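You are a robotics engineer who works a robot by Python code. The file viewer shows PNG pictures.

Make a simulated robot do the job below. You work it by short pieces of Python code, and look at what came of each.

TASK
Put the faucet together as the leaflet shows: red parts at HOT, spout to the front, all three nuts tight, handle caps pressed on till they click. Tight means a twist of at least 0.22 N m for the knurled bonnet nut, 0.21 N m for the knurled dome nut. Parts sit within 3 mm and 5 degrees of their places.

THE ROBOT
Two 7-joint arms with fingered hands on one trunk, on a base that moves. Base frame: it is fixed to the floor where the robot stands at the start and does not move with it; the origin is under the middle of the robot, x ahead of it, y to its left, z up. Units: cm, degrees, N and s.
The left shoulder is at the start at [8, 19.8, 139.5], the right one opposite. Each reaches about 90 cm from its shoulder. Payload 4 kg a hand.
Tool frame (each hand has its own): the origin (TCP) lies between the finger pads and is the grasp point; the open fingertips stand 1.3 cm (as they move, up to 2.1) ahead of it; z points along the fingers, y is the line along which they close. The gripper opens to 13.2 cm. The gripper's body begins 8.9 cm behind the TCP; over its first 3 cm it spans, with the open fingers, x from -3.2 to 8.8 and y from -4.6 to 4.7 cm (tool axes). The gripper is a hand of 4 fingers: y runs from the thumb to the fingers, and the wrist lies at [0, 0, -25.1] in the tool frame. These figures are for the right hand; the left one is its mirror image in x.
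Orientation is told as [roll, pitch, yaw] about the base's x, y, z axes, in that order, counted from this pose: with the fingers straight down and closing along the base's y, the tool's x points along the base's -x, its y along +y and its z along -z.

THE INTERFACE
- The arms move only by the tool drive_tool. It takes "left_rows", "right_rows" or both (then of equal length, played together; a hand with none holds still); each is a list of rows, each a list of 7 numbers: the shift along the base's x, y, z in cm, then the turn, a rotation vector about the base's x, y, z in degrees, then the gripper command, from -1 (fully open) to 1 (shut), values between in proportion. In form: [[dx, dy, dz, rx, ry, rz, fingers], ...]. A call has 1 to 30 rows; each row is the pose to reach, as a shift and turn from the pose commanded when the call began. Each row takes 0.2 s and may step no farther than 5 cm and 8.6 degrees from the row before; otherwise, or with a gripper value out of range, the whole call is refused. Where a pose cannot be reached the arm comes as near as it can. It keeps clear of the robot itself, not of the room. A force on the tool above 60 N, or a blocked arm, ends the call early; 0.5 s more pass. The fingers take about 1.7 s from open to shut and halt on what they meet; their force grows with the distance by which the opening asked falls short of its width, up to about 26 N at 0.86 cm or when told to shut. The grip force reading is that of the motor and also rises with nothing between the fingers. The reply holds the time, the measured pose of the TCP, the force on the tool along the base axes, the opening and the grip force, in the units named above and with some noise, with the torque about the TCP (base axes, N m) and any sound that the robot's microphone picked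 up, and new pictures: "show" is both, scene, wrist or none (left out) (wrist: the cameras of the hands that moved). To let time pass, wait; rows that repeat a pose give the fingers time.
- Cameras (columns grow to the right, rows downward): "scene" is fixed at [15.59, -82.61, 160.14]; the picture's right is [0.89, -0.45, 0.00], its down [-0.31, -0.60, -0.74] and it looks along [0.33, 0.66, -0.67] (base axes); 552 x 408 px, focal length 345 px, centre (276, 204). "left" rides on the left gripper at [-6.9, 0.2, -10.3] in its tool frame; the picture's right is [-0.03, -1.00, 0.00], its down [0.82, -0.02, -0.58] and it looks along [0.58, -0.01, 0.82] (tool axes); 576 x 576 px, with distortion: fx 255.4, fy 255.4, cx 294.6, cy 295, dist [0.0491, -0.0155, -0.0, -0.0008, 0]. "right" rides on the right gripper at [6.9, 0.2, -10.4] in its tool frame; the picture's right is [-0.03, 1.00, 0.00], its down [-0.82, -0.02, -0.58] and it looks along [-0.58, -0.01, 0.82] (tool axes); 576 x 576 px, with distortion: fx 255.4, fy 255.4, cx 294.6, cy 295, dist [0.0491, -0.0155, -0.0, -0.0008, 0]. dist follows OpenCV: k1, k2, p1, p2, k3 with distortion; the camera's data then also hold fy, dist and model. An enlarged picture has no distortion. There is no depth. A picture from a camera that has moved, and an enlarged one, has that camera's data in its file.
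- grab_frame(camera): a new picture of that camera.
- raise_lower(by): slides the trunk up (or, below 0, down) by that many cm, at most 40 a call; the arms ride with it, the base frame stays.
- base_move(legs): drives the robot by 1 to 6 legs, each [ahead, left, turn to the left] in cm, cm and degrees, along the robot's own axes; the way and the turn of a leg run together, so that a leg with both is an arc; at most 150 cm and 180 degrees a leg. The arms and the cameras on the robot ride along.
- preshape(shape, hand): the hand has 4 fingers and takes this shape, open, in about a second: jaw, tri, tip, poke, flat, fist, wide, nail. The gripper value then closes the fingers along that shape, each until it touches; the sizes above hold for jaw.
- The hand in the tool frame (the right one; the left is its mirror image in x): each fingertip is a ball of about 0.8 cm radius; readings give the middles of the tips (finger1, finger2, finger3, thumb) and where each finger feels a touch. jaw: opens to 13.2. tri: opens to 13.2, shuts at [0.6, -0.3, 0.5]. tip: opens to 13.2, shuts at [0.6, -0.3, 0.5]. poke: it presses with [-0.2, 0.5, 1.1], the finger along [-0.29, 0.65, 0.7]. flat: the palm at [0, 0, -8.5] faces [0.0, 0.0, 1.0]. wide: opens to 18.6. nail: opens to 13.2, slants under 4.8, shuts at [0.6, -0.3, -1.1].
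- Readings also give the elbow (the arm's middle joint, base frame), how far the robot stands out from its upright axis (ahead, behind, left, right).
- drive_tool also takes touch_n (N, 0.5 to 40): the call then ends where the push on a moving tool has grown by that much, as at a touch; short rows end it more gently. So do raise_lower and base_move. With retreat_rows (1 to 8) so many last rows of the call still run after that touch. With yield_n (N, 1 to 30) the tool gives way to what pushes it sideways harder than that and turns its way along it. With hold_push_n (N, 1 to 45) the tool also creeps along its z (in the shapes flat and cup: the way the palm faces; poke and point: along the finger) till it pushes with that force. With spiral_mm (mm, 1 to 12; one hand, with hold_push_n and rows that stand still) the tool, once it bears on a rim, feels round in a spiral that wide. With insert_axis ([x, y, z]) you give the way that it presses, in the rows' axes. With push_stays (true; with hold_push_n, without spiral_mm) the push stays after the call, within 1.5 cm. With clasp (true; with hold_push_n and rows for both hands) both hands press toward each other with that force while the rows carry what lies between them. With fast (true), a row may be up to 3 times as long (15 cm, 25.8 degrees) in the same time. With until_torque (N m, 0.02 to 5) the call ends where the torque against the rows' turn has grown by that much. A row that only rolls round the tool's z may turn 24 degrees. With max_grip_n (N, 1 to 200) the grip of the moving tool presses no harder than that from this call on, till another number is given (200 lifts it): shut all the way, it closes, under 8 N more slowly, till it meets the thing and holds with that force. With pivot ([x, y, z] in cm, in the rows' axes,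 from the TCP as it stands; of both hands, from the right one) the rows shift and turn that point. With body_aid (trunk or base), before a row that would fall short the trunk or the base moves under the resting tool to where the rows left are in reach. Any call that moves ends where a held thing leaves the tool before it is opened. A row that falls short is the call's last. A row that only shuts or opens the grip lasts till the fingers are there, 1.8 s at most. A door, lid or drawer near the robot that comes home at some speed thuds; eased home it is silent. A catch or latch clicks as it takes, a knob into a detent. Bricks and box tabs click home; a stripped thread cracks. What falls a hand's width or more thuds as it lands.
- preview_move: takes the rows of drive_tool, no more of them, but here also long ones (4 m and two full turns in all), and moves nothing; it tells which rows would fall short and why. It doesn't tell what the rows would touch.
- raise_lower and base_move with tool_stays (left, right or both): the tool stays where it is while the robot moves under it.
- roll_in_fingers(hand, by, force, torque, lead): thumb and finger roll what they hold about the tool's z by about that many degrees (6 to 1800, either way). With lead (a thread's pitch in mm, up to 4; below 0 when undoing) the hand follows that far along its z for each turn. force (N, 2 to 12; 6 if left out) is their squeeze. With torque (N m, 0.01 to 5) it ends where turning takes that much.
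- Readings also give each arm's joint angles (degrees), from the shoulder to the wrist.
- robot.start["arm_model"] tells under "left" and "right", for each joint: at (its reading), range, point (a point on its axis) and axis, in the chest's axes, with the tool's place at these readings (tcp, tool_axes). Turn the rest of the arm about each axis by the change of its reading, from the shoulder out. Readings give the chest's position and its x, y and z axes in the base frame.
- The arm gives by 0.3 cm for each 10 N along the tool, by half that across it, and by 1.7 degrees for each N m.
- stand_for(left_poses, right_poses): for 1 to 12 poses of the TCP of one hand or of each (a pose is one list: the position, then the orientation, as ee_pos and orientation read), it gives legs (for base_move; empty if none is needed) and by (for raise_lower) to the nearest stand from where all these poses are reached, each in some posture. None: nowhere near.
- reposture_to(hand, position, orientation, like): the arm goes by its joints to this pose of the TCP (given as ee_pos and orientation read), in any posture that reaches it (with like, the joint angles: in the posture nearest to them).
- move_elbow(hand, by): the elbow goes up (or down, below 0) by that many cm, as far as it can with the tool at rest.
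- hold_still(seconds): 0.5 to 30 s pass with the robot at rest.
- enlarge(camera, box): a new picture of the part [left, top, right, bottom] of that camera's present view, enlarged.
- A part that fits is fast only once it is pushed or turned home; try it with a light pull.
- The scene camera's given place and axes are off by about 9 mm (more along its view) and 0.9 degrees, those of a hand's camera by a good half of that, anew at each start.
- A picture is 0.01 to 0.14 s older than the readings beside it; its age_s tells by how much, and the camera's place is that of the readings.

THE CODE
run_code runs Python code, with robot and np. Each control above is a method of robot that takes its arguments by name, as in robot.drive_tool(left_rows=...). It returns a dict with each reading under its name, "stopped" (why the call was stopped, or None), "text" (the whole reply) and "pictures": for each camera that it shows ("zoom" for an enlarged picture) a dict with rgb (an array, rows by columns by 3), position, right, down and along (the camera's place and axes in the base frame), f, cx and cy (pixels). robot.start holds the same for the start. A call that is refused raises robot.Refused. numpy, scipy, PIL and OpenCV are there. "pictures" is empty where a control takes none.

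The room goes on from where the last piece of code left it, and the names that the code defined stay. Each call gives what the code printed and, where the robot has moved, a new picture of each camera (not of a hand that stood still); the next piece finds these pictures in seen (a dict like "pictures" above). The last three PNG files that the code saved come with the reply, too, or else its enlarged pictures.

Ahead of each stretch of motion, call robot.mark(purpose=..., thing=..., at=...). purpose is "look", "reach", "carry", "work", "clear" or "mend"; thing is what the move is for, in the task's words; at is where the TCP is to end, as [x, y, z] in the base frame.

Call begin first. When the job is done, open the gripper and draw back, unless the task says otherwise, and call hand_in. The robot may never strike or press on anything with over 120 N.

Request:
begin()

```text
The code runs in /workdir/runs/start0.
t: 0.0
left_ee_pos: [38.52, 5.19, 98.85]
left_orientation: [0.0, 0.0, 0.0]
left_wrist_force: [-1.1, 0.7, -0.1]
left_torque: [0.0, 0.01, -0.02]
left_opening: 13.2
left_finger_force: 0.1
left_shape: jaw
left_fingertips: [[-1.8, 7.37, 0.54], [1.79, 7.4, 0.52], [1.76, -7.46, 0.5], [-1.76, -7.44, 0.56]]
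left_joint angles: [-25.7, -25.8, 59.9, 83.8, 106.3, 163.3, -138.0]
left_elbow: [12.68, 17.45, 112.09]
right_ee_pos: [22.25, -45.08, 98.91]
right_orientation: [0.0, 0.1, 0.0]
right_wrist_force: [-0.2, 0.0, 1.0]
right_torque: [0.05, -0.01, 0.02]
right_opening: 13.2
right_finger_force: 0.0
right_shape: jaw
right_fingertips: [[1.72, 7.38, 0.47], [-1.84, 7.43, 0.49], [-1.83, -7.43, 0.44], [1.77, -7.41, 0.55]]
right_joint angles: [60.9, -44.3, 73.9, 84.2, 117.6, 150.7, -33.3]
right_elbow: [7.46, -19.41, 114.71]
trunk travel left (down, up): [-80.4, 3.6]
robot x, y, heading: [-0.29, 0.13, 0.2]
stands out: [48.0, 27.5, 30.4, 53.5]
chest position: [0.09, 0.02, 139.99]
chest axes: [[1.0, 0.0, -0.0009], [0.0, 1.0, 0.0007], [0.0009, -0.0007, 1.0]]
at 0 s; pictures: scene, right, left
```

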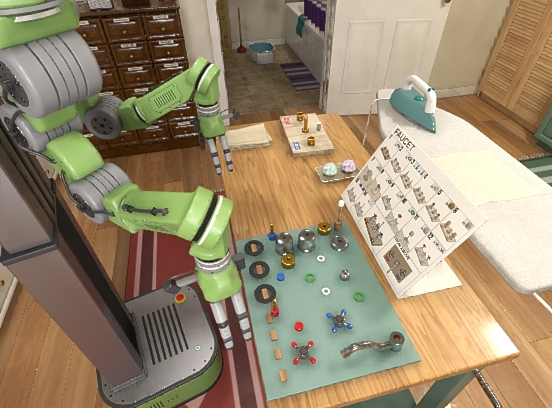

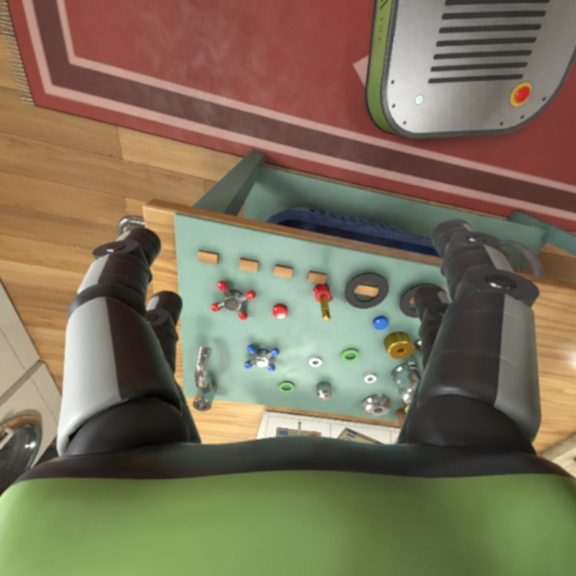

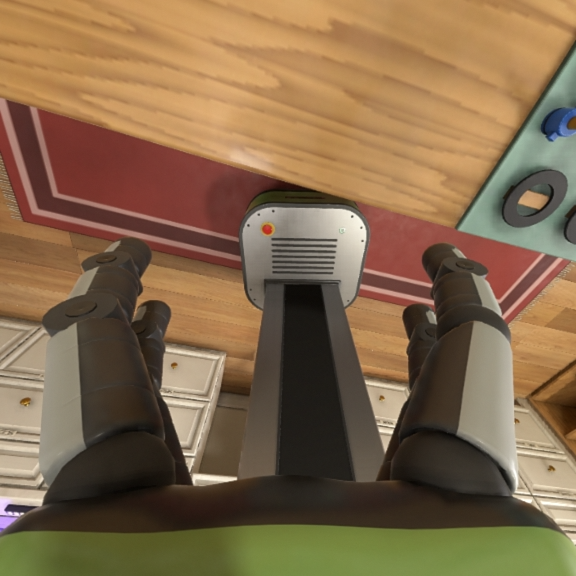

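```python
from PIL import Image
import cv2, os
def save(p, name):
    Image.fromarray(np.asarray(p['rgb']).astype(np.uint8)).save(name)
print(robot.start.keys())
print(robot.start['arm_model'])
for k,v in robot.start['pictures'].items():
    print(k,{a:b for a,b in v.items() if a!='rgb'})
r=robot.enlarge(camera='scene', box=[335,120,495,305]); save(r['pictures']['zoom'],'leaf.png'); print(r['text'])
r=robot.enlarge(camera='scene', box=[230,190,430,400]); save(r['pictures']['zoom'],'mat.png')
r=robot.enlarge(camera='scene', box=[265,100,375,190]); save(r['pictures']['zoom'],'base.png')
print(r['pictures']['zoom']['rgb'].shape)
```

```text
dict_keys(['stopped', 'text', 't', 'left_ee_pos', 'left_orientation', 'left_wrist_force', 'left_torque', 'left_opening', 'left_finger_force', 'left_shape', 'left_fingertips', 'left_joint angles', 'left_elbow', 'right_ee_pos', 'right_orientation', 'right_wrist_force', 'right_torque', 'right_opening', 'right_finger_force', 'right_shape', 'right_fingertips', 'right_joint angles', 'right_elbow', 'trunk travel left (down, up)', 'robot x, y, heading', 'stands out', 'chest position', 'chest axes', 'pictures', 'arm_model'])
{'left': {'at': [-25.7, -25.76, 59.89, 83.78, 106.32, 163.34, -137.98], 'range': [[-107.0, 107.0], [-66.0, 124.0], [-26.0, 95.0], [2.0, 147.0], [-164.0, 164.0], [-164.0, 164.0], [-172.0, 172.0]], 'point': [[7.86, 19.85, 9.51], [7.87, 19.84, -0.49], [1.31, 23.0, -15.63], [12.5, 17.61, -27.49], [21.79, 13.14, -26.09], [38.3, 5.2, -16.36], [38.31, 5.19, -23.36]], 'axis': [[-0.0009, 0.0007, 1.0], [-0.4336, -0.9011, 0.0002], [-0.4336, -0.9011, 0.0002], [-0.4336, -0.9011, 0.0002], [-0.7959, 0.3829, -0.4691], [-0.6438, 0.5799, 0.4993], [-0.0008, 0.0006, 1.0]], 'slides': [False, False, False, False, False, False, False], 'tcp': [38.33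, 5.18, -41.5], 'tool_axes': [[-1.0, 0.0, -0.0008], [-0.0001, 1.0, -0.0006], [0.0008, -0.0006, -1.0]]}, 'right': {'at': [60.86, -44.28, 73.88, 84.22, 117.58, 150.73, -33.29], 'range': [[-107.0, 107.0], [-66.0, 124.0], [-26.0, 95.0], [2.0, 147.0], [-164.0, 164.0], [-164.0, 164.0], [-172.0, 172.0]], 'point': [[7.86, -19.66, 9.54], [7.87, -19.66, -0.47], [2.17, -9.43, -12.5], [7.75, -19.42, -25.31], [12.81, -28.49, -24.65], [22.04, -45.07, -16.25], [22.05, -45.07, -23.25]], 'axis': [[0.0009, -0.0007, -1.0], [-0.8735, -0.4869, -0.0005], [-0.8735, -0.4869, -0.0005], [-0.8735, -0.4869, -0.0005], [0.445, -0.7988, 0.4049], [0.7243, -0.4756, -0.4991], [0.001, -0.0007, -1.0]], 'slides': [False, False, False, False, False, False, False], 'tcp': [22.07, -45.08, -41.39], 'tool_axes': [[-1.0, 0.0, -0.001], [0.0, 1.0, -0.0007], [0.001, -0.0007, -1.0]]}}
scene {'position': array([ 15.59, -82.61, 160.14]), 'right': array([ 0.8916, -0.4528,  0.    ]), 'down': array([-0.3054, -0.6014, -0.7383]), 'along': array([ 0.3343,  0.6582, -0.6745]), 'f': 344.8, 'cx': 276.0, 'cy': 204.0, 'age_s': 0.073}
right {'position': array([ 15.36, -44.89, 109.22]), 'right': array([2.540e-02, 9.997e-01, 7.000e-04]), 'down': array([ 0.8163, -0.0212,  0.5773]), 'along': array([ 0.5771, -0.0141, -0.8165]), 'f': 255.4, 'cx': 294.6, 'cy': 295.0, 'fy': 255.4, 'dist': array([ 0.0491, -0.0155, -0.    , -0.0008,  0.    ]), 'model': 'radial', 'age_s': 0.074}
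left {'position': array([ 45.42,   5.23, 109.09]), 'right': array([ 2.580e-02, -9.997e-01, -9.000e-04]), 'down': array([-0.8156, -0.0216,  0.5783]), 'along': array([-0.5781, -0.0142, -0.8159]), 'f': 255.4, 'cx': 294.6, 'cy': 295.0, 'fy': 255.4, 'dist': array([ 0.0491, -0.0155, -0.    , -0.0008,  0.    ]), 'model': 'radial', 'age_s': 0.083}
2.21 times; it has an f, cx and cy of its own
(408, 552, 3)
at 0 s; pictures: leaf.png, mat.png, base.png
```

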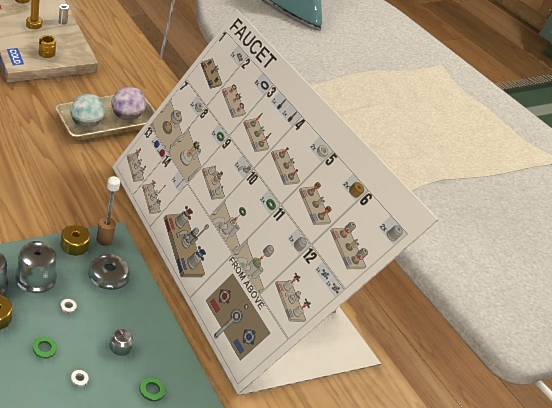

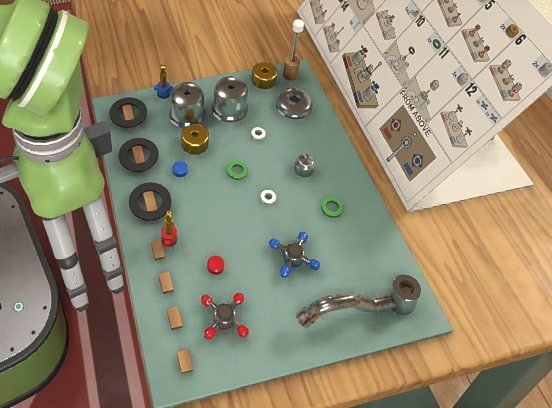

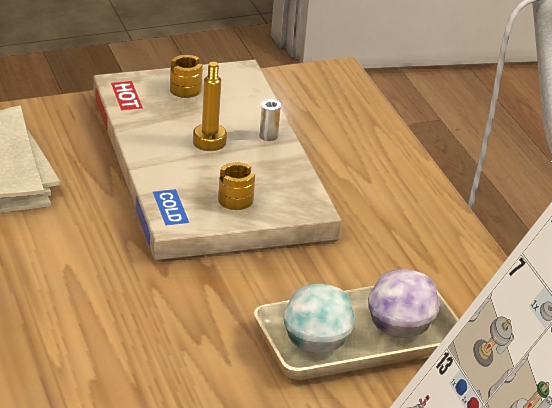

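```python
def mosaic(cam, box, S=6):
    # returns mosaic of box at scale S
    l,t,r_,b=box
    W,H=(552,408) if cam=='scene' else (576,576)
    w,h=W//S,H//S
    out=np.zeros(((b-t)*S,(r_-l)*S,3),np.uint8)
    for y in range(t,b,h):
        for x in range(l,r_,w):
            x0=min(x,W-w); y0=min(y,H-h)
            z=robot.enlarge(camera=cam, box=[x0,y0,x0+w,y0+h])['pictures']['zoom']
            im=np.asarray(z['rgb'])
            ox=(x0-l)*S; oy=(y0-t)*S
            hh=min(im.shape[0],out.shape[0]-oy); ww=min(im.shape[1],out.shape[1]-ox)
            out[oy:oy+hh,ox:ox+ww]=im[:hh,:ww]
    return out
M=mosaic('scene',[330,115,514,319])
Image.fromarray(M).save('leafM.png')
print(M.shape)
```

```text
(1224, 1104, 3)
at 0 s; pictures: leafM.png
```

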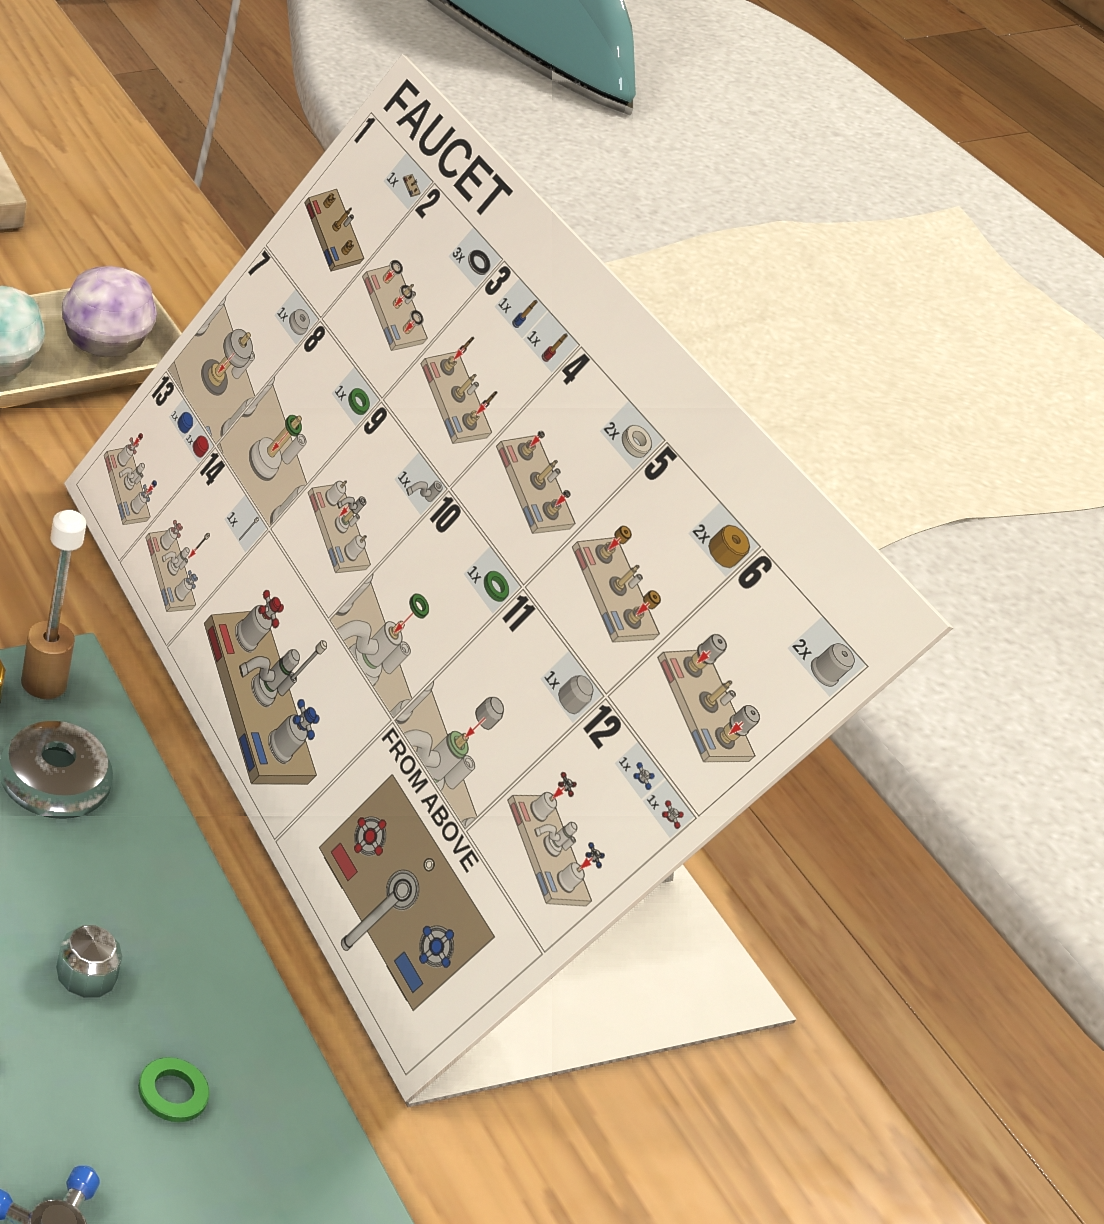

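```python
src=np.float32([[405,57],[950,628],[408,1102],[66,484]])
W,H=2100,1500
dst=np.float32([[0,0],[W,0],[W,H],[0,H]])
R_=cv2.warpPerspective(M,cv2.getPerspectiveTransform(src,dst),(W,H),flags=cv2.INTER_CUBIC)
Image.fromarray(R_[:,:1100]).save('leafL.png')
Image.fromarray(R_[:,1000:]).save('leafR.png')
MM=mosaic('scene',[236,195,420,399])
Image.fromarray(MM).save('matM.png')
```

```text
at 0 s; pictures: leafL.png, leafR.png, matM.png
```

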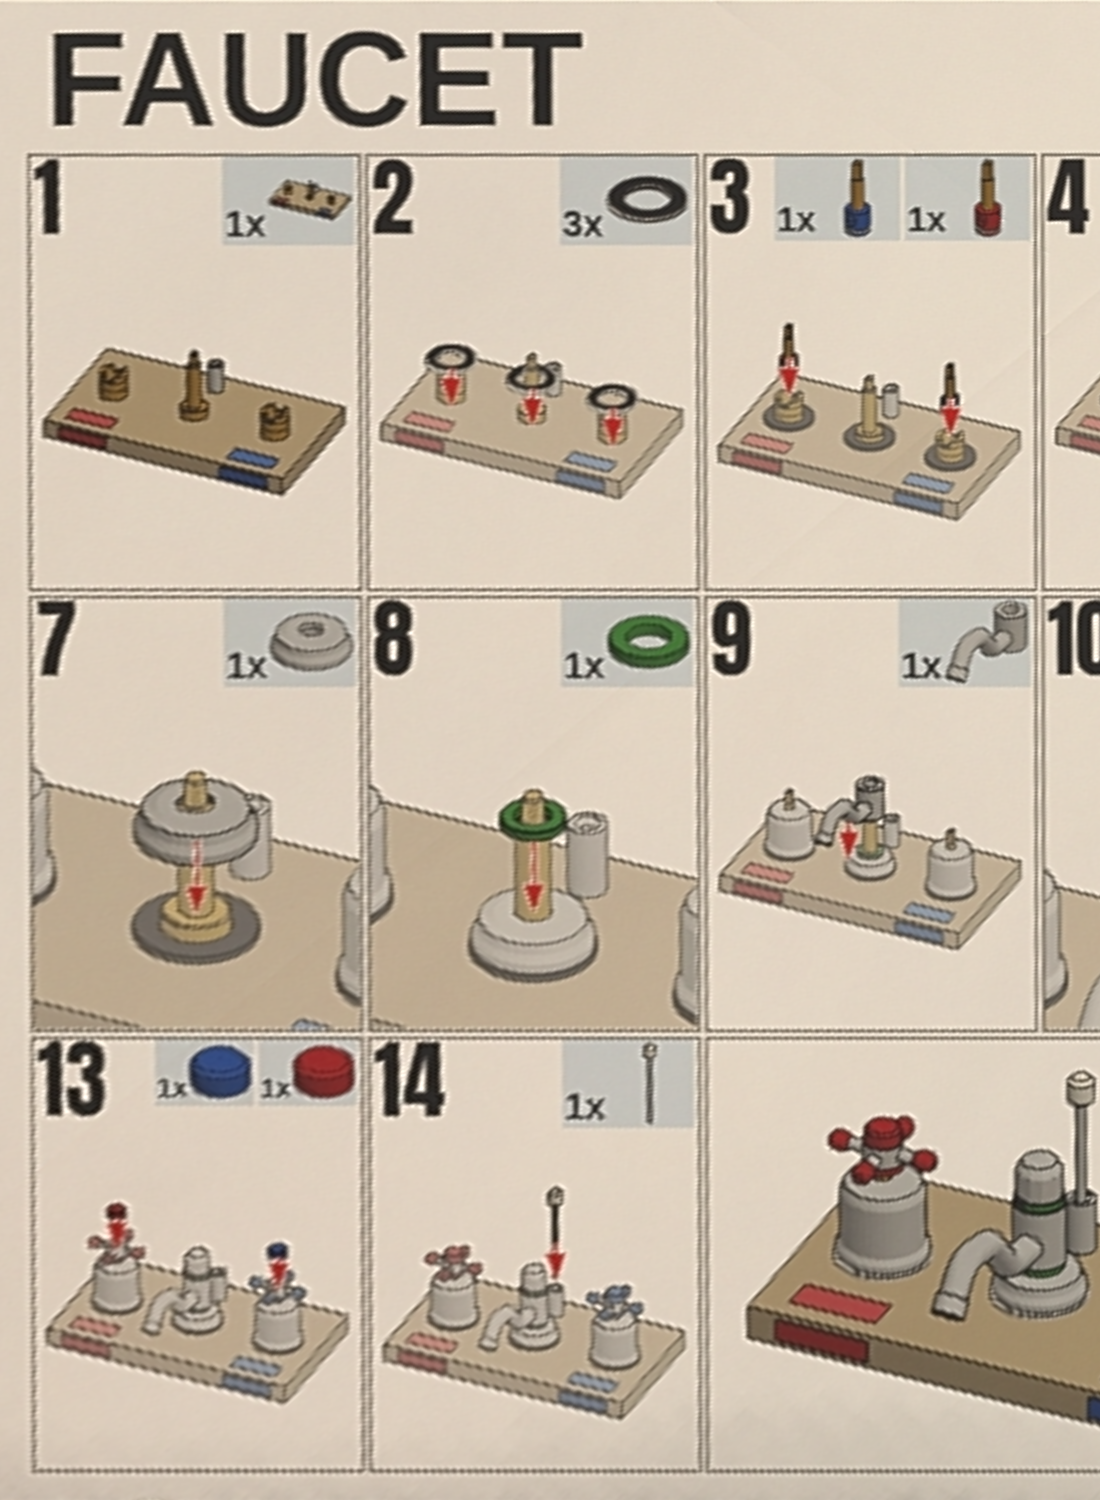

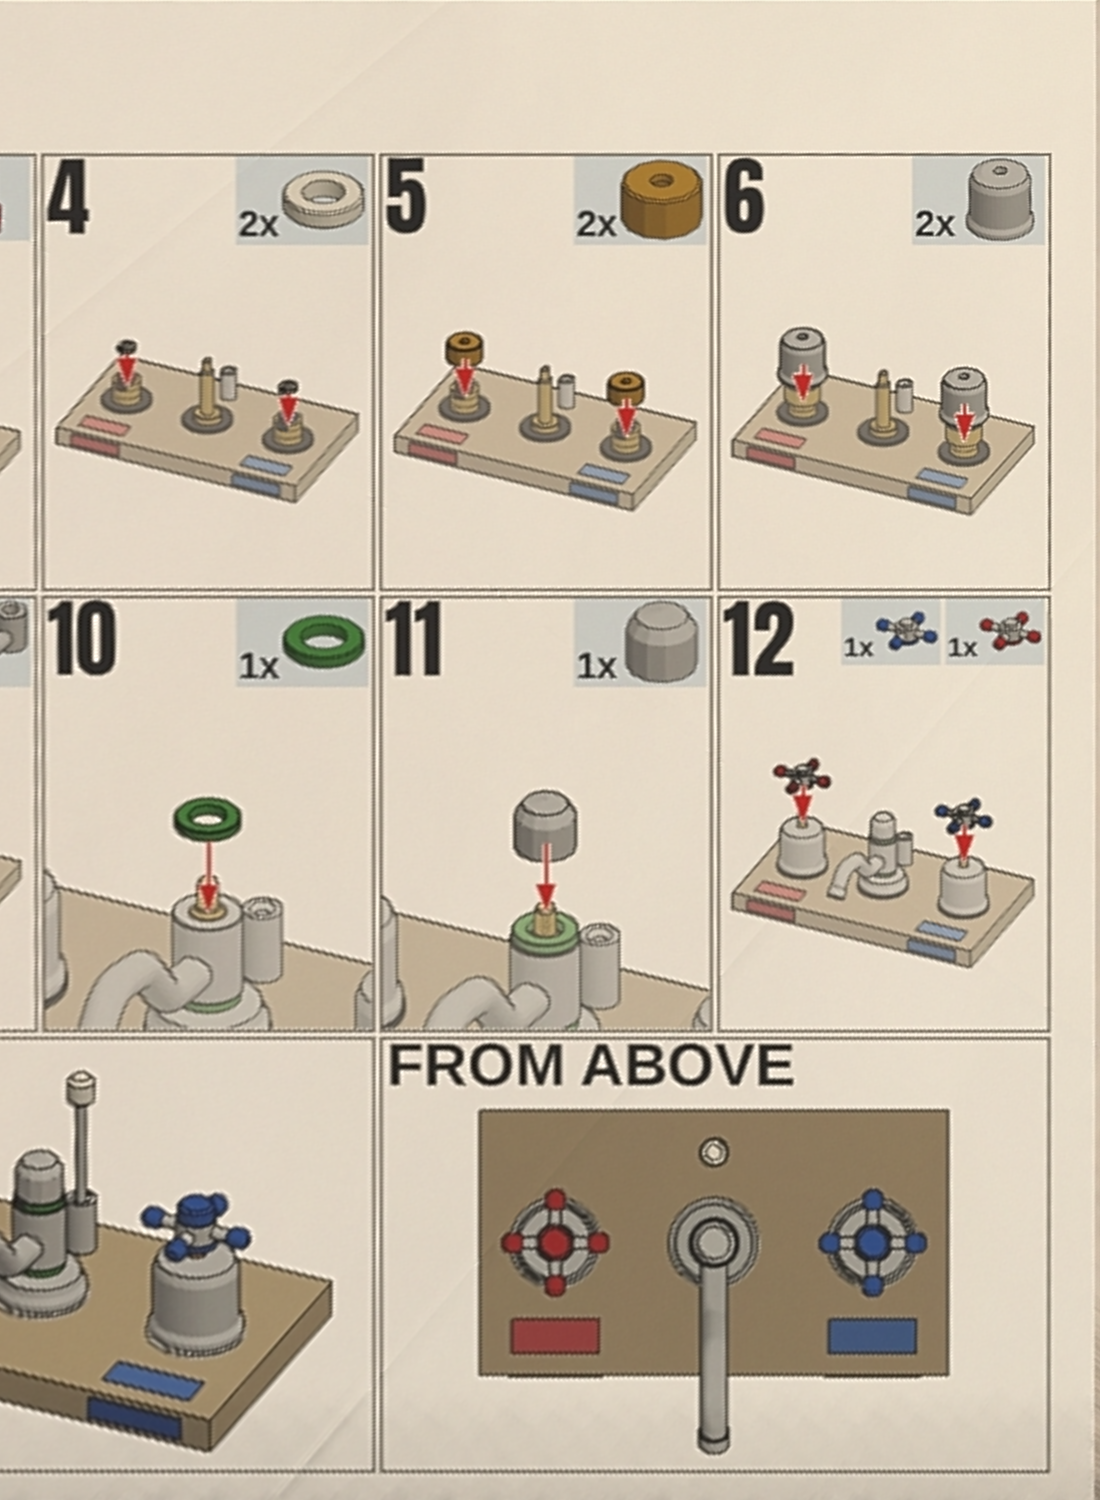

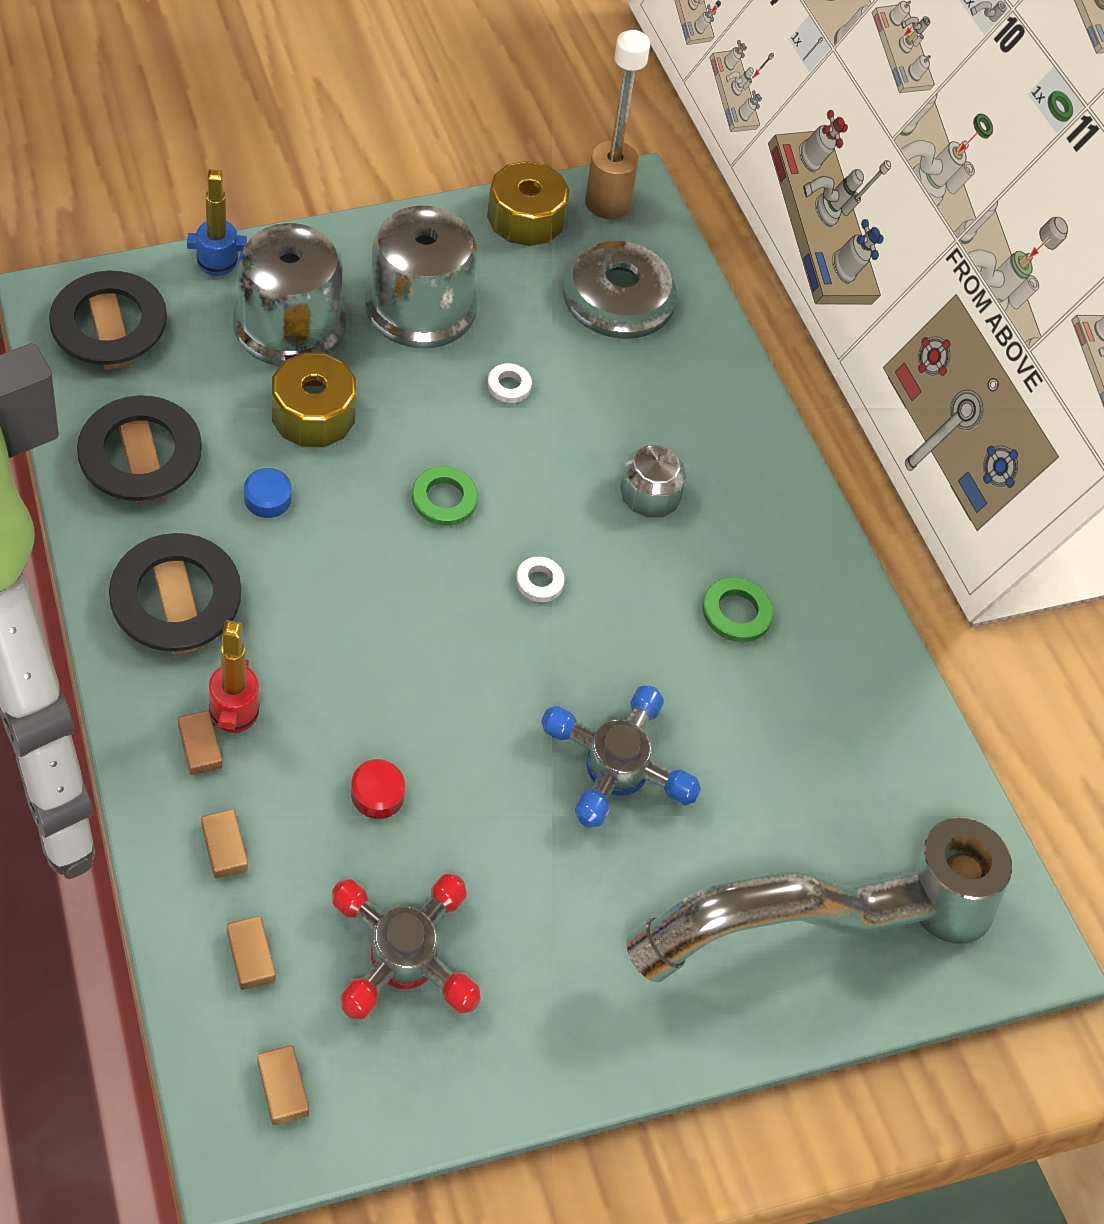

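```python
BM=mosaic('scene',[255,100,347,168])
Image.fromarray(cv2.resize(BM,None,fx=2,fy=2,interpolation=cv2.INTER_CUBIC)).save('baseM.png')
z=robot.enlarge(camera='right', box=[165,200,440,440])['pictures']['zoom']
print({a:b for a,b in z.items() if a!='rgb'}, z['rgb'].shape)
save(z,'rz.png')
z=robot.enlarge(camera='right', box=[300,250,396,346])['pictures']['zoom']
print({a:b for a,b in z.items() if a!='rgb'}, z['rgb'].shape)
save(z,'rz2.png')
z=robot.enlarge(camera='scene', box=[255,100,347,168])['pictures']['zoom']
print({a:b for a,b in z.items() if a!='rgb'}, z['rgb'].shape)
```

```text
{'position': array([ 15.36, -44.89, 109.22]), 'right': array([2.540e-02, 9.997e-01, 7.000e-04]), 'down': array([ 0.8163, -0.0212,  0.5773]), 'along': array([ 0.5771, -0.0141, -0.8165]), 'f': 541.8, 'cx': 271.4, 'cy': 236.3, 'age_s': 0.074} (576, 576, 3)
{'position': array([ 15.36, -44.89, 109.22]), 'right': array([2.540e-02, 9.997e-01, 7.000e-04]), 'down': array([ 0.8163, -0.0212,  0.5773]), 'along': array([ 0.5771, -0.0141, -0.8165]), 'f': 1535.0, 'cx': -30.9, 'cy': 270.1, 'age_s': 0.074} (576, 576, 3)
{'position': array([ 15.59, -82.61, 160.14]), 'right': array([ 0.8916, -0.4528,  0.    ]), 'down': array([-0.3054, -0.6014, -0.7383]), 'along': array([ 0.3343,  0.6582, -0.6745]), 'f': 2068.7, 'cx': 126.0, 'cy': 624.0, 'age_s': 0.073} (408, 552, 3)
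at 0 s; pictures: baseM.png, rz.png, rz2.png
```

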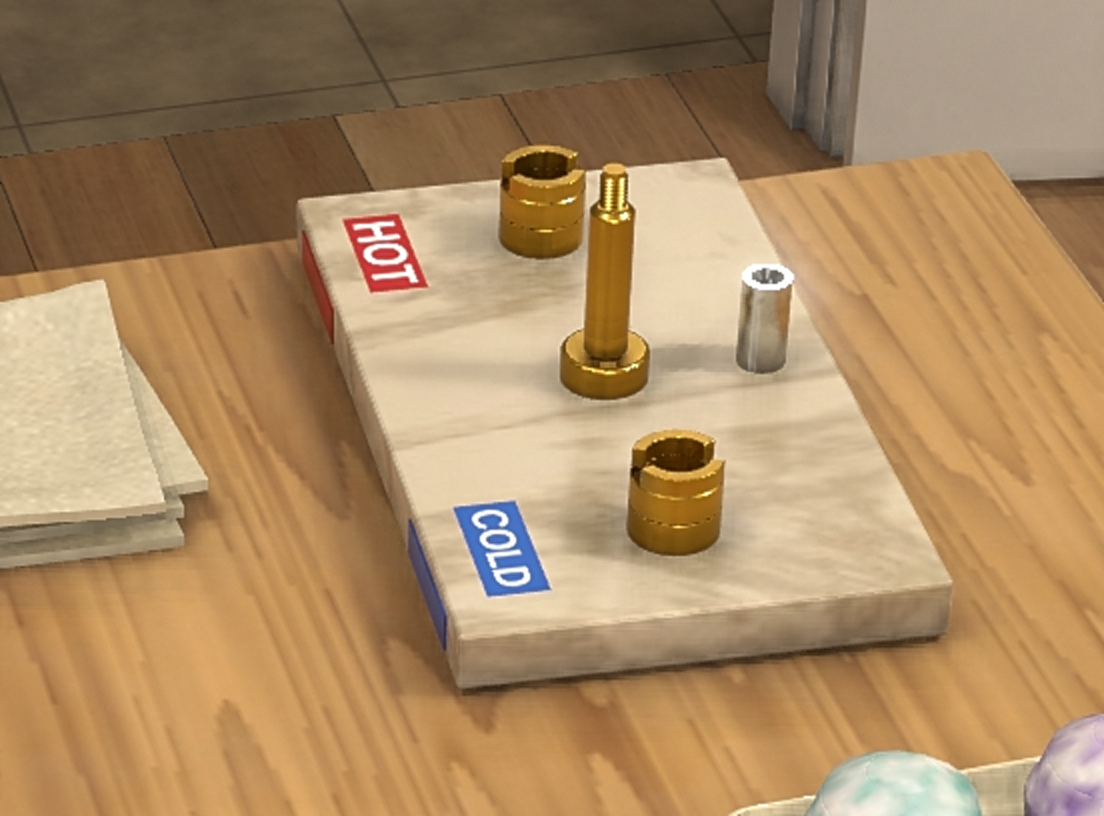

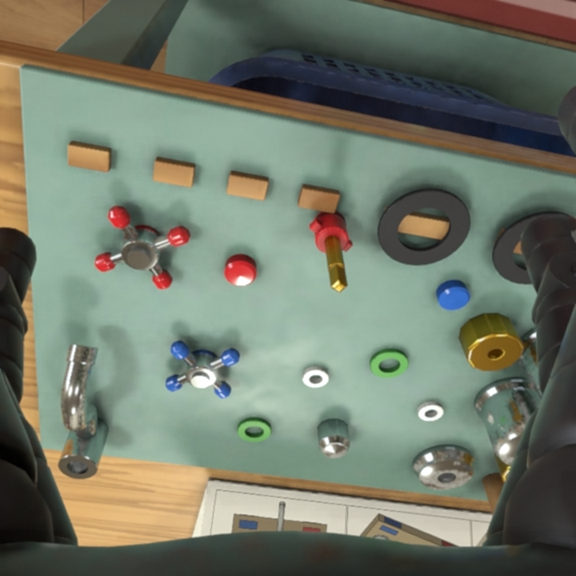

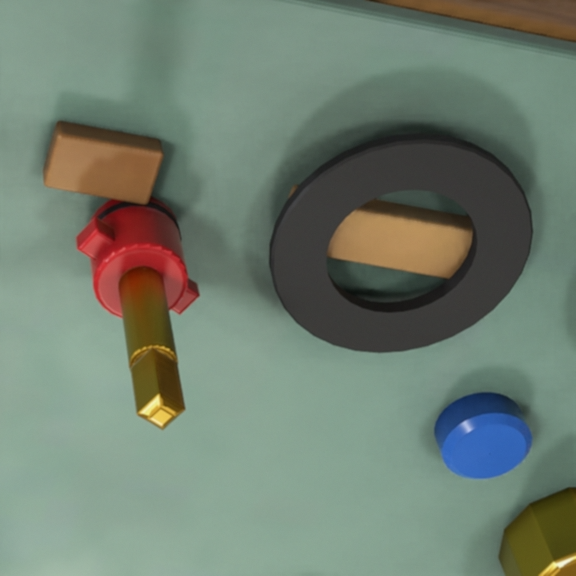

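```python
from scipy.spatial.transform import Rotation as Rot
from scipy.optimize import least_squares
np.set_printoptions(precision=2,suppress=True,linewidth=160)
def ray(p,u,v):
    x=(u-p['cx'])/p['f']; y=(v-p['cy'])/p.get('fy',p['f'])
    if 'dist' in p:
        xy=cv2.undistortPoints(np.array([[[x,y]]],float),np.eye(3),np.array(p['dist']))[0,0]; x,y=xy
    d=np.array(p['along'])+x*np.array(p['right'])+y*np.array(p['down'])
    return np.array(p['position'],float), d/np.linalg.norm(d)
def tri(rays):
    A=np.zeros((3,3)); b=np.zeros(3)
    for o,d in rays:
        P=np.eye(3)-np.outer(d,d); A+=P; b+=P@o
    X=np.linalg.solve(A,b)
    return X,[np.linalg.norm(np.cross(X-o,d)) for o,d in rays]
def onz(p,u,v,z):
    o,d=ray(p,u,v); return o+d*(z-o[2])/d[2]
def proj(p,X):
    X=np.atleast_2d(X)-np.array(p['position'])
    z=X@np.array(p['along']); x=X@np.array(p['right'])/z; y=X@np.array(p['down'])/z
    if 'dist' in p:
        k1,k2,p1,p2,k3=p['dist']; r2=x*x+y*y; g=1+k1*r2+k2*r2*r2+k3*r2**3
        x,y=x*g+2*p1*x*y+p2*(r2+2*x*x), y*g+p1*(r2+2*y*y)+2*p2*x*y
    return np.c_[p['cx']+p['f']*x, p['cy']+p.get('fy',p['f'])*y]
SC={k:v for k,v in robot.start['pictures']['scene'].items() if k!='rgb'}
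RZ=dict(position=[15.36,-44.89,109.22],right=[2.540e-02,9.997e-01,7.000e-04],down=[0.8163,-0.0212,0.5773],along=[0.5771,-0.0141,-0.8165],f=541.8,cx=271.4,cy=236.3)
mm=lambda x,y:(236+x/6,195+y/6)
pairs={'redcap':((378,781),(240,272)),'bluecap':((267,486),(453,297)),'w1':((509,380),(430,412)),'w2':((540,576),(315,378)),'g1':((444,492),(389,364)),'g2':((738,606),(254,430)),'redstem':((233,625),(339,288)),'nut':((314,383),(496,354)),'spout':((968,857),(78,466)),'gasket3':((175,588),(424,229)),'flange':((622,273),(448,479)),'matc':((185,1222),(21,66))}
for k,(a,b) in pairs.items():
    X,e=tri([ray(SC,*mm(*a)),ray(RZ,*b)]); print(k,X,np.array(e))
```

```text
redcap [ 39.71 -47.31  79.89] [0.62 0.62]
bluecap [ 42.98 -31.59  79.  ] [0.49 0.49]
w1 [ 56.63 -31.36  78.99] [0.45 0.45]
w2 [ 51.54 -41.75  79.32] [0.52 0.52]
g1 [ 50.23 -35.66  79.02] [0.48 0.48]
g2 [ 58.49 -47.14  79.4 ] [0.57 0.57]
redstem [ 36.26 -41.15  85.57] [0.47 0.47]
nut [ 47.4  -28.08  80.52] [0.33 0.33]
spout [ 57.39 -61.86  83.41] [0.56 0.56]
gasket3 [ 36.58 -34.75  79.27] [0.47 0.47]
flange [ 64.85 -28.9   80.42] [0.34 0.34]
matc [ 25.07 -58.53  80.03] [0.67 0.67]
at 0 s; pictures: none, as the robot has not moved
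```

```python
bm=lambda x,y:(255+x/12,100+y/12)
zt=78.4
for k,(x,y,h) in dict(cFL=(297,200,2),cBL=(724,158,2),cBR=(951,580,2),cFR=(458,637,2),bFR=(461,690,0),bBR=(947,637,0),hot=(541,236,2),cold=(674,527,2),post=(604,374,2),tube=(761,358,2)).items():
    print(k,onz(SC,*bm(x,y),zt+h))
for k,(x,y) in dict(tblFR=(268,402),tblBR=(519,354),tblBL=(338,112),leafBL=(341,196),leafBR=(398,299),matBL=(345.5,220.5),matFL=(235,241),matBR=(420,361),tray1=(316,168),tray2=(352,178),cloth=(272,143)).items():
    print(k,onz(SC,x,y,zt))
```

```text
cFL [84.51 49.16 80.4 ]
cBL [101.39  44.47  80.4 ]
cBR [92.3  14.86 80.4 ]
cFR [75.35 19.55 80.4 ]
bFR [75.38 19.25 78.4 ]
bBR [92.08 14.38 78.4 ]
hot [91.67 42.29 80.4 ]
cold [85.48 22.11 80.4 ]
post [88.58 32.22 80.4 ]
tube [94.4  30.56 80.4 ]
tblFR [ 25.88 -58.55  78.4 ]
tblBR [ 83.71 -76.25  78.4 ]
tblBL [114.21  43.59  78.4 ]
leafBL [78.94 -9.65 78.4 ]
leafBR [ 68.25 -51.67  78.4 ]
matBL [ 73.1  -20.64  78.4 ]
matFL [ 36.79 -12.39  78.4 ]
matBR [ 61.5  -66.82  78.4 ]
tray1 [79.84  8.85 78.4 ]
tray2 [88.75 -2.86 78.4 ]
cloth [72.4  33.09 78.4 ]
at 0 s; pictures: none, as the robot has not moved
```

```python
import time
r=robot.grab_frame(camera='right'); print(r.keys()); print(r['text'])
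for i in range(4):
    r=robot.grab_frame(camera='right'); p=r['pictures']['right']; print(p['position'],p['along'],r.get('right_ee_pos'))
print(robot.stand_for(left_poses=[[91.7,42.3,90,0,0,-17],[88.6,32.2,92,0,0,-17]], right_poses=[[85.5,22.1,90,0,0,-17],[88.6,32.2,92,0,0,-17]])['text'])
print(robot.stand_for(right_poses=[[85.5,22.1,90,0,0,-17],[88.6,32.2,92,0,0,-17],[91.7,42.3,90,0,0,-17]])['text'])
print(robot.stand_for(right_poses=[[85.5,22.1,90,0,0,-17],[36.6,-34.7,80,0,0,-17]])['text'])
print(robot.stand_for(right_poses=[[85.5,22.1,90,0,0,-17],[65,-28,80,0,0,-17]])['text'])
z=robot.enlarge(camera='scene', box=[60,230,300,408])['pictures']['zoom']; save(z,'a.png')
z=robot.enlarge(camera='right', box=[150,0,576,426])['pictures']['zoom']; save(z,'b.png')
z=robot.enlarge(camera='left', box=[0,170,300,470])['pictures']['zoom']; save(z,'c.png')
```

```text
dict_keys(['stopped', 'text', 'taken', 'pictures'])
taken
[ 15.36 -44.89 109.22] [ 0.58 -0.01 -0.82] None
[ 15.36 -44.89 109.22] [ 0.58 -0.01 -0.82] None
[ 15.36 -44.89 109.22] [ 0.58 -0.01 -0.82] None
[ 15.36 -44.89 109.22] [ 0.58 -0.01 -0.82] None
legs: [[75.0, 75.0, 0.0], [0.0, 0.0, -60.0]]
by: 0.0
legs: [[22.5, 45.0, 0.0], [0.0, 0.0, 30.0]]
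by: -20.0
legs: [[15.0, 30.0, 0.0], [0.0, 0.0, 15.0]]
by: -20.0
legs: [[15.0, 22.5, 0.0], [0.0, 0.0, 30.0]]
by: -20.0
at 0 s; pictures: scene, a.png, b.png, c.png
```

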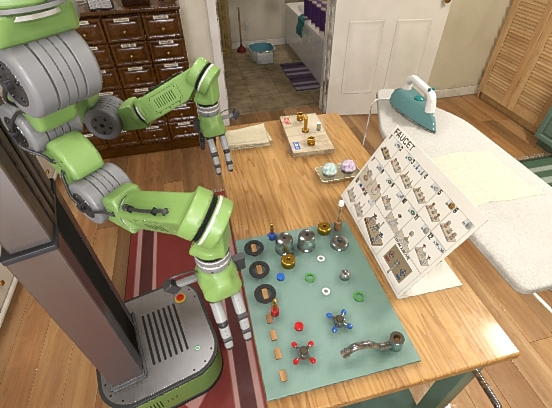

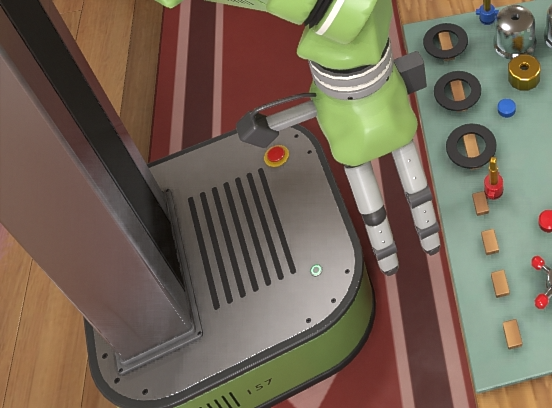

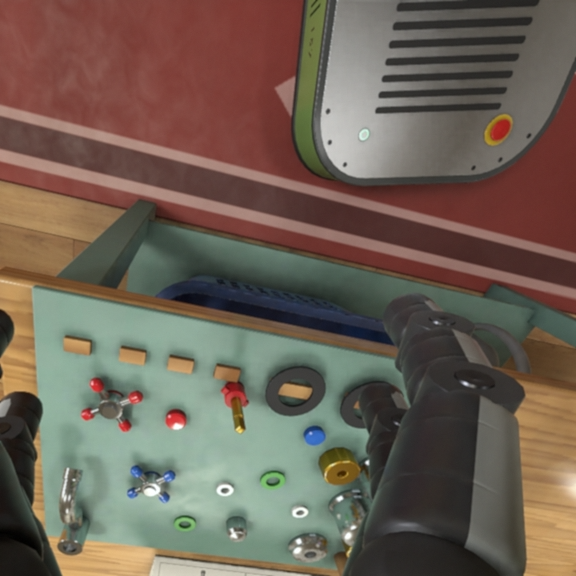

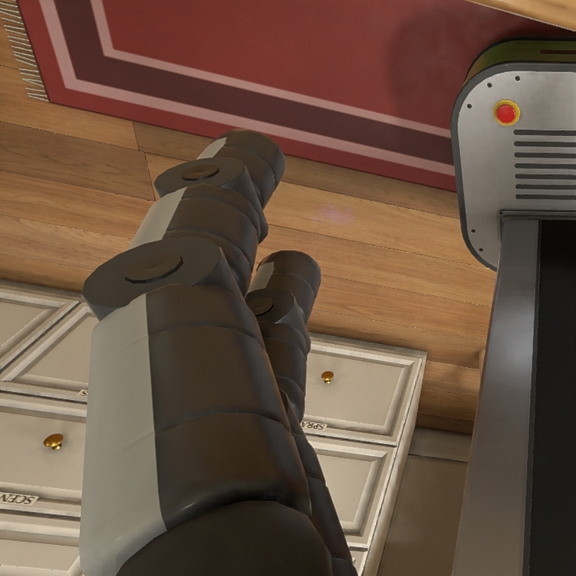

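```python
th=np.radians(-14.3); nA=np.array([np.cos(th),np.sin(th),0]); tB=np.array([-np.sin(th),np.cos(th),0])
ab=lambda X: np.array([X@nA,X@tB,X[2]])
zb=robot.enlarge(camera='right', box=[150,0,576,426])['pictures']['zoom']
for k,(u,v,z) in dict(leg1=(137,202,0),leg1b=(157,204,0),leg2=(492,286,0),shelfL15=(155,220,15),shelfL20=(155,220,20),shelfR15=(485,297,15),shelfR20=(485,297,20),basefront25=(400,186,25),basefront30=(400,186,30),baseside=(293,130,10),edge1=(0,268,78.4),edge2=(576,385,78.4)).items():
    X=onz(zb,u,v,z); print(k,X,ab(X))
PL=robot.start['pictures']['left']
for k,(u,v,z) in dict(e1=(0,99,78.4),e2=(455,228,78.4),bf=(300,193,10)).items():
    X=onz(PL,u,v,z); print(k,X,ab(X))
z=robot.enlarge(camera='scene', box=[190,100,370,233])['pictures']['zoom']; save(z,'a.png')
z=robot.enlarge(camera='right', box=[400,160,576,336])['pictures']['zoom']; save(z,'b.png')
```

```text
leg1 [ 27.03 -61.21   0.  ] [ 41.31 -52.63   0.  ]
leg1b [ 27.65 -55.81   0.  ] [ 40.57 -47.25   0.  ]
leg2 [52.69 45.99  0.  ] [39.7  57.58  0.  ]
shelfL15 [ 29.35 -55.09  15.  ] [ 42.05 -46.14  15.  ]
shelfL20 [ 28.61 -54.55  20.  ] [ 41.19 -45.8   20.  ]
shelfR15 [50.55 32.98 15.  ] [40.84 44.44 15.  ]
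shelfR20 [48.68 28.85 20.  ] [40.05 39.98 20.  ]
basefront25 [22.85 -3.14 25.  ] [22.92  2.6  25.  ]
basefront30 [22.4  -5.61 30.  ] [23.1   0.09 30.  ]
baseside [ 12.68 -23.02  10.  ] [ 17.97 -19.17  10.  ]
edge1 [ 23.27 -61.72  78.4 ] [ 37.8  -54.06  78.4 ]
edge2 [36.6  -5.72 78.4 ] [36.88  3.49 78.4 ]
e1 [45.3  32.64 78.4 ] [35.83 42.82 78.4 ]
e2 [ 34.23 -14.66  78.4 ] [36.79 -5.75 78.4 ]
bf [21.32  2.69 10.  ] [20.    7.88 10.  ]
at 0 s; pictures: a.png, b.png
```

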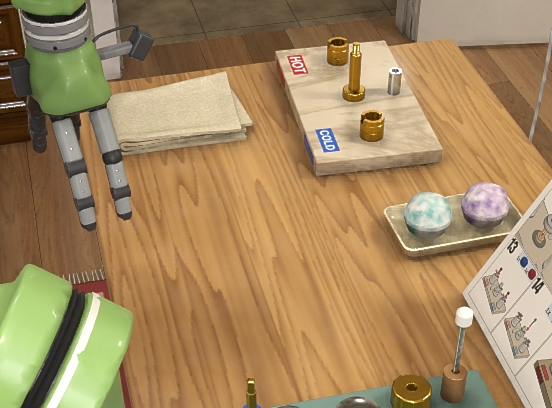

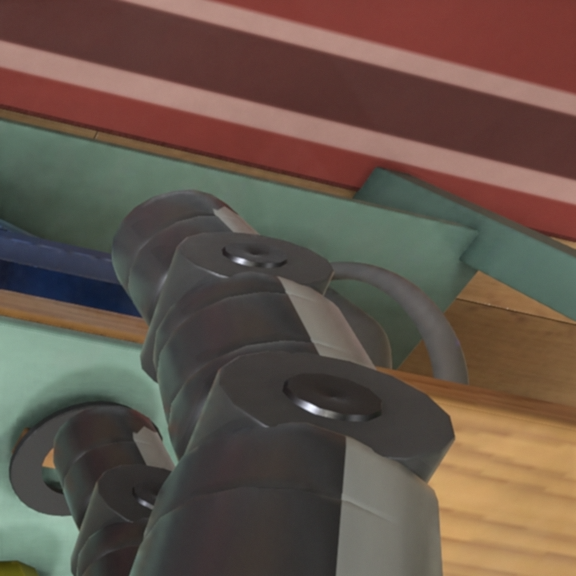

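```python
AM=robot.start['arm_model']
def fk(h,q):
    m=AM[h]; R=np.eye(3); t=np.zeros(3); pts=[]
    for i in range(7):
        p=np.array(m['point'][i]); a=np.array(m['axis'][i]); a=a/np.linalg.norm(a)
        pts.append(R@p+t)
        Ri=Rot.from_rotvec(a*np.radians(q[i]-m['at'][i])).as_matrix()
        t=R@(p-Ri@p)+t; R=R@Ri
    return R@np.array(m['tcp'])+t, R@np.array(m['tool_axes']).T, np.array(pts)
R0=np.diag([-1.,1,-1])
def Rori(o): return Rot.from_euler('xyz',o,degrees=True).as_matrix()@R0
def ik(h,P,R,q0):
    rg=np.array(AM[h]['range']); q0=np.clip(q0,rg[:,0]+.01,rg[:,1]-.01)
    def f(q):
        p,r,_=fk(h,q); return np.r_[p-P, Rot.from_matrix(r@R.T).as_rotvec()*30, (q-q0)*0.001]
    s=least_squares(f,q0,bounds=(rg[:,0],rg[:,1]))
    return s.x, np.linalg.norm(s.fun[:6])
# chest frame = table-aligned; base at a=12
for h,b0,tg in [('left',53,[(77.5,63.5,82),(77.5,63.5,100),(77,53,82),(77,53,100),(83,53,100)]),('right',53,[(76.5,42.5,82),(76.5,42.5,100),(77,53,82),(83,53,95)]),
                ('left',-22,[(43,-9,80),(43,-9,97),(50,-5,82),(72,-8,88),(45,-31,83)]),('right',-22,[(43,-24,80),(43,-24,97),(45,-31,83),(70,-46,83),(47,-45,80)])]:
    for cz in (140,130,125,120):
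        out=[]
        for T in tg:
            q,e=ik(h,np.array([T[0]-12,T[1]-b0,T[2]-cz]),Rori([0,0,0 if h=='right' else 90]),np.array(AM[h]['at']))
            out.append('%4.1f el%3.0f j7%5.0f'%(e,fk(h,q)[2][3][2]+cz,q[6]))
        print(h,b0,cz,' | '.join(out))
```

```text
left 53 140  1.7 el123 j7  -13 |  0.0 el122 j7  -38 |  3.2 el123 j7   -2 |  0.0 el124 j7  -23 |  2.3 el132 j7  -12
left 53 130  0.0 el111 j7  -26 |  0.0 el115 j7  -60 |  0.0 el116 j7  -10 |  0.0 el117 j7  -40 |  1.2 el127 j7  -19
left 53 125  0.0 el106 j7  -33 |  0.0 el114 j7  -65 |  0.0 el109 j7  -19 |  0.0 el114 j7  -53 |  1.1 el125 j7  -22
left 53 120  0.0 el102 j7  -41 |  0.0 el114 j7  -65 |  0.0 el105 j7  -26 |  0.0 el114 j7  -55 |  1.3 el122 j7  -26
right 53 140  1.0 el123 j7   77 |  0.0 el121 j7   52 |  3.1 el123 j7   88 |  3.3 el130 j7   80
right 53 130  0.0 el110 j7   63 |  0.0 el115 j7   32 |  0.0 el116 j7   80 |  1.6 el125 j7   74
right 53 125  0.0 el106 j7   56 |  0.0 el114 j7   25 |  0.0 el109 j7   72 |  1.2 el122 j7   71
right 53 120  0.0 el102 j7   49 |  0.0 el114 j7   25 |  0.0 el105 j7   65 |  1.1 el120 j7   67
left -22 140  0.0 el108 j7  -19 |  0.0 el111 j7  -58 |  0.0 el108 j7  -34 |  0.0 el115 j7  -32 |  0.0 el108 j7    8
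left -22 130  0.0 el 98 j7  -39 |  1.1 el110 j7  -58 |  0.0 el 98 j7  -58 |  0.0 el106 j7  -49 |  0.0 el 98 j7  -17
left -22 125  0.0 el 94 j7  -58 |  4.8 el105 j7  -58 |  0.0 el 96 j7  -69 |  0.0 el102 j7  -65 |  0.0 el 97 j7  -25
left -22 120  0.0 el 94 j7  -58 |  8.4 el100 j7  -58 |  0.0 el 96 j7  -69 |  0.0 el102 j7  -68 |  0.0 el 97 j7  -25
right -22 140  0.0 el109 j7   92 |  0.0 el111 j7   53 |  0.0 el109 j7   75 |  0.0 el114 j7   53 |  0.0 el109 j7   49
right -22 130  0.0 el 99 j7   75 |  1.2 el109 j7   53 |  0.0 el100 j7   53 |  0.0 el105 j7   39 |  0.0 el100 j7   33
right -22 125  0.0 el 94 j7   53 |  4.7 el104 j7   53 |  0.0 el 97 j7   39 |  0.0 el101 j7   30 |  0.0 el 96 j7   20
right -22 120  0.0 el 94 j7   53 |  8.2 el 99 j7   53 |  0.0 el 97 j7   39 |  0.0 el 98 j7   18 |  0.0 el 94 j7    9
at 0 s; pictures: none, as the robot has not moved
```

```python
import pickle
CAL={'scene':np.zeros(6),'left':np.zeros(6),'right':np.zeros(6)}   # dt (cm, cam axes), dtheta (deg, cam axes)
def cor(p,cal=None,extra=None):
    c=CAL[p['cam']] if cal is None else cal
    if extra is not None: c=c+extra
    R=np.array([p['right'],p['down'],p['along']],float).T
    U,_,Vt=np.linalg.svd(R); R=U@Vt
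    R2=R@Rot.from_rotvec(np.radians(c[3:])).as_matrix()
    q={k:v for k,v in p.items()}
    q['position']=np.array(p['position'])+R@c[:3]; q['right'],q['down'],q['along']=R2.T
    return q
ST=[0]
def frame(cam):
    p=dict(robot.grab_frame(camera=cam)['pictures'][cam]); p['cam']=cam; p['st']=ST[0]; return p
def shot(cam,X,size,fr=None,minbox=96):
    """enlarged picture centred on world point X covering size cm"""
    fr=fr or frame(cam); c=cor(fr); u,v=proj(c,X)[0]
    dep=(np.array(X)-c['position'])@c['along']
    if dep<1: return None
    W,H=(552,408) if cam=='scene' else (576,576)
    if not(0<u<W and 0<v<H): return None
    sec=np.linalg.norm(np.array(X)-c['position'])/dep
    s=size*fr['f']/dep*sec
    if cam=='scene': h=max(68,int(s)); w=int(h*552/408+.5)
    else: w=h=min(576,max(minbox,int(s)))
    l=int(np.clip(u-w/2,0,W-w)); t=int(np.clip(v-h/2,0,H-h))
    z=dict(robot.enlarge(camera=cam,box=[l,t,l+w,t+h])['pictures']['zoom']); z['cam']=cam; z['st']=ST[0]
    z['rgb']=np.asarray(z['rgb']).astype(np.uint8)
    return z
def sheet(ims,name,cols=3,sz=None):
    ims=[i['rgb'] if isinstance(i,dict) else i for i in ims if i is not None]
    if sz: ims=[cv2.resize(i,(sz,int(sz*i.shape[0]/i.shape[1])),interpolation=cv2.INTER_AREA if sz<i.shape[1] else cv2.INTER_CUBIC) for i in ims]
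    h=max(i.shape[0] for i in ims); w=max(i.shape[1] for i in ims); cols=min(cols,len(ims)); rows=-(-len(ims)//cols)
    o=np.zeros((rows*h,cols*w,3),np.uint8)
    for k,i in enumerate(ims): o[(k//cols)*h:(k//cols)*h+i.shape[0],(k%cols)*w:(k%cols)*w+i.shape[1]]=i
    Image.fromarray(o).save(name)
P0={'redcap':[39.7,-47.3,79.3],'bluecap':[43,-31.6,79.2],'w1':[56.6,-31.4,79],'w2':[51.5,-41.8,79.2],'g1':[50.2,-35.7,79],'g2':[58.5,-47.1,79.2],'gk3':[36.6,-34.8,79.3]}
P0['gk2']=onz(SC,*mm(139,445),79.3); P0['gk1']=onz(SC,*mm(108,315),79.3)
SH={}
for cam in ('scene','right','left'):
    fr=frame(cam)
    for k,X in P0.items():
        s=shot(cam,X,8 if k.startswith('gk') else 4,fr)
        if s is not None: SH.setdefault(k,[]).append(s)
print({k:[s['cam'] for s in v] for k,v in SH.items()}, P0['gk1'],P0['gk2'])
S_MAT=dict(SC,cam='scene',st=0,rgb=MM,f=2068.7,cx=(276-236)*6,cy=(204-195)*6)
S_BRD=dict(SC,cam='scene',st=0,rgb=BM,f=2068.7,cx=126.,cy=624.)
fr=frame('right')
RS0={k:shot('right',X,9,fr) for k,X in dict(rh=[38.5,-55,80],bh=[50.5,-51,80],spout=[52,-61,82],dome=[61,-39,80],flange=[64.8,-29,79.5],nut=[47.4,-28,80],rc=[36.3,-41,82]).items()}
sheet([RS0[k] for k in ('rh','bh','spout','dome','flange','nut')],'a.png')
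```

```text
{'redcap': ['scene', 'right'], 'bluecap': ['scene', 'right'], 'w1': ['scene', 'right'], 'w2': ['scene', 'right'], 'g1': ['scene', 'right'], 'g2': ['scene', 'right'], 'gk3': ['scene', 'right'], 'gk2': ['scene', 'right'], 'gk1': ['scene', 'right', 'left']} [ 40.75 -18.24  79.3 ] [ 38.73 -26.34  79.3 ]
at 0 s; pictures: a.png
```

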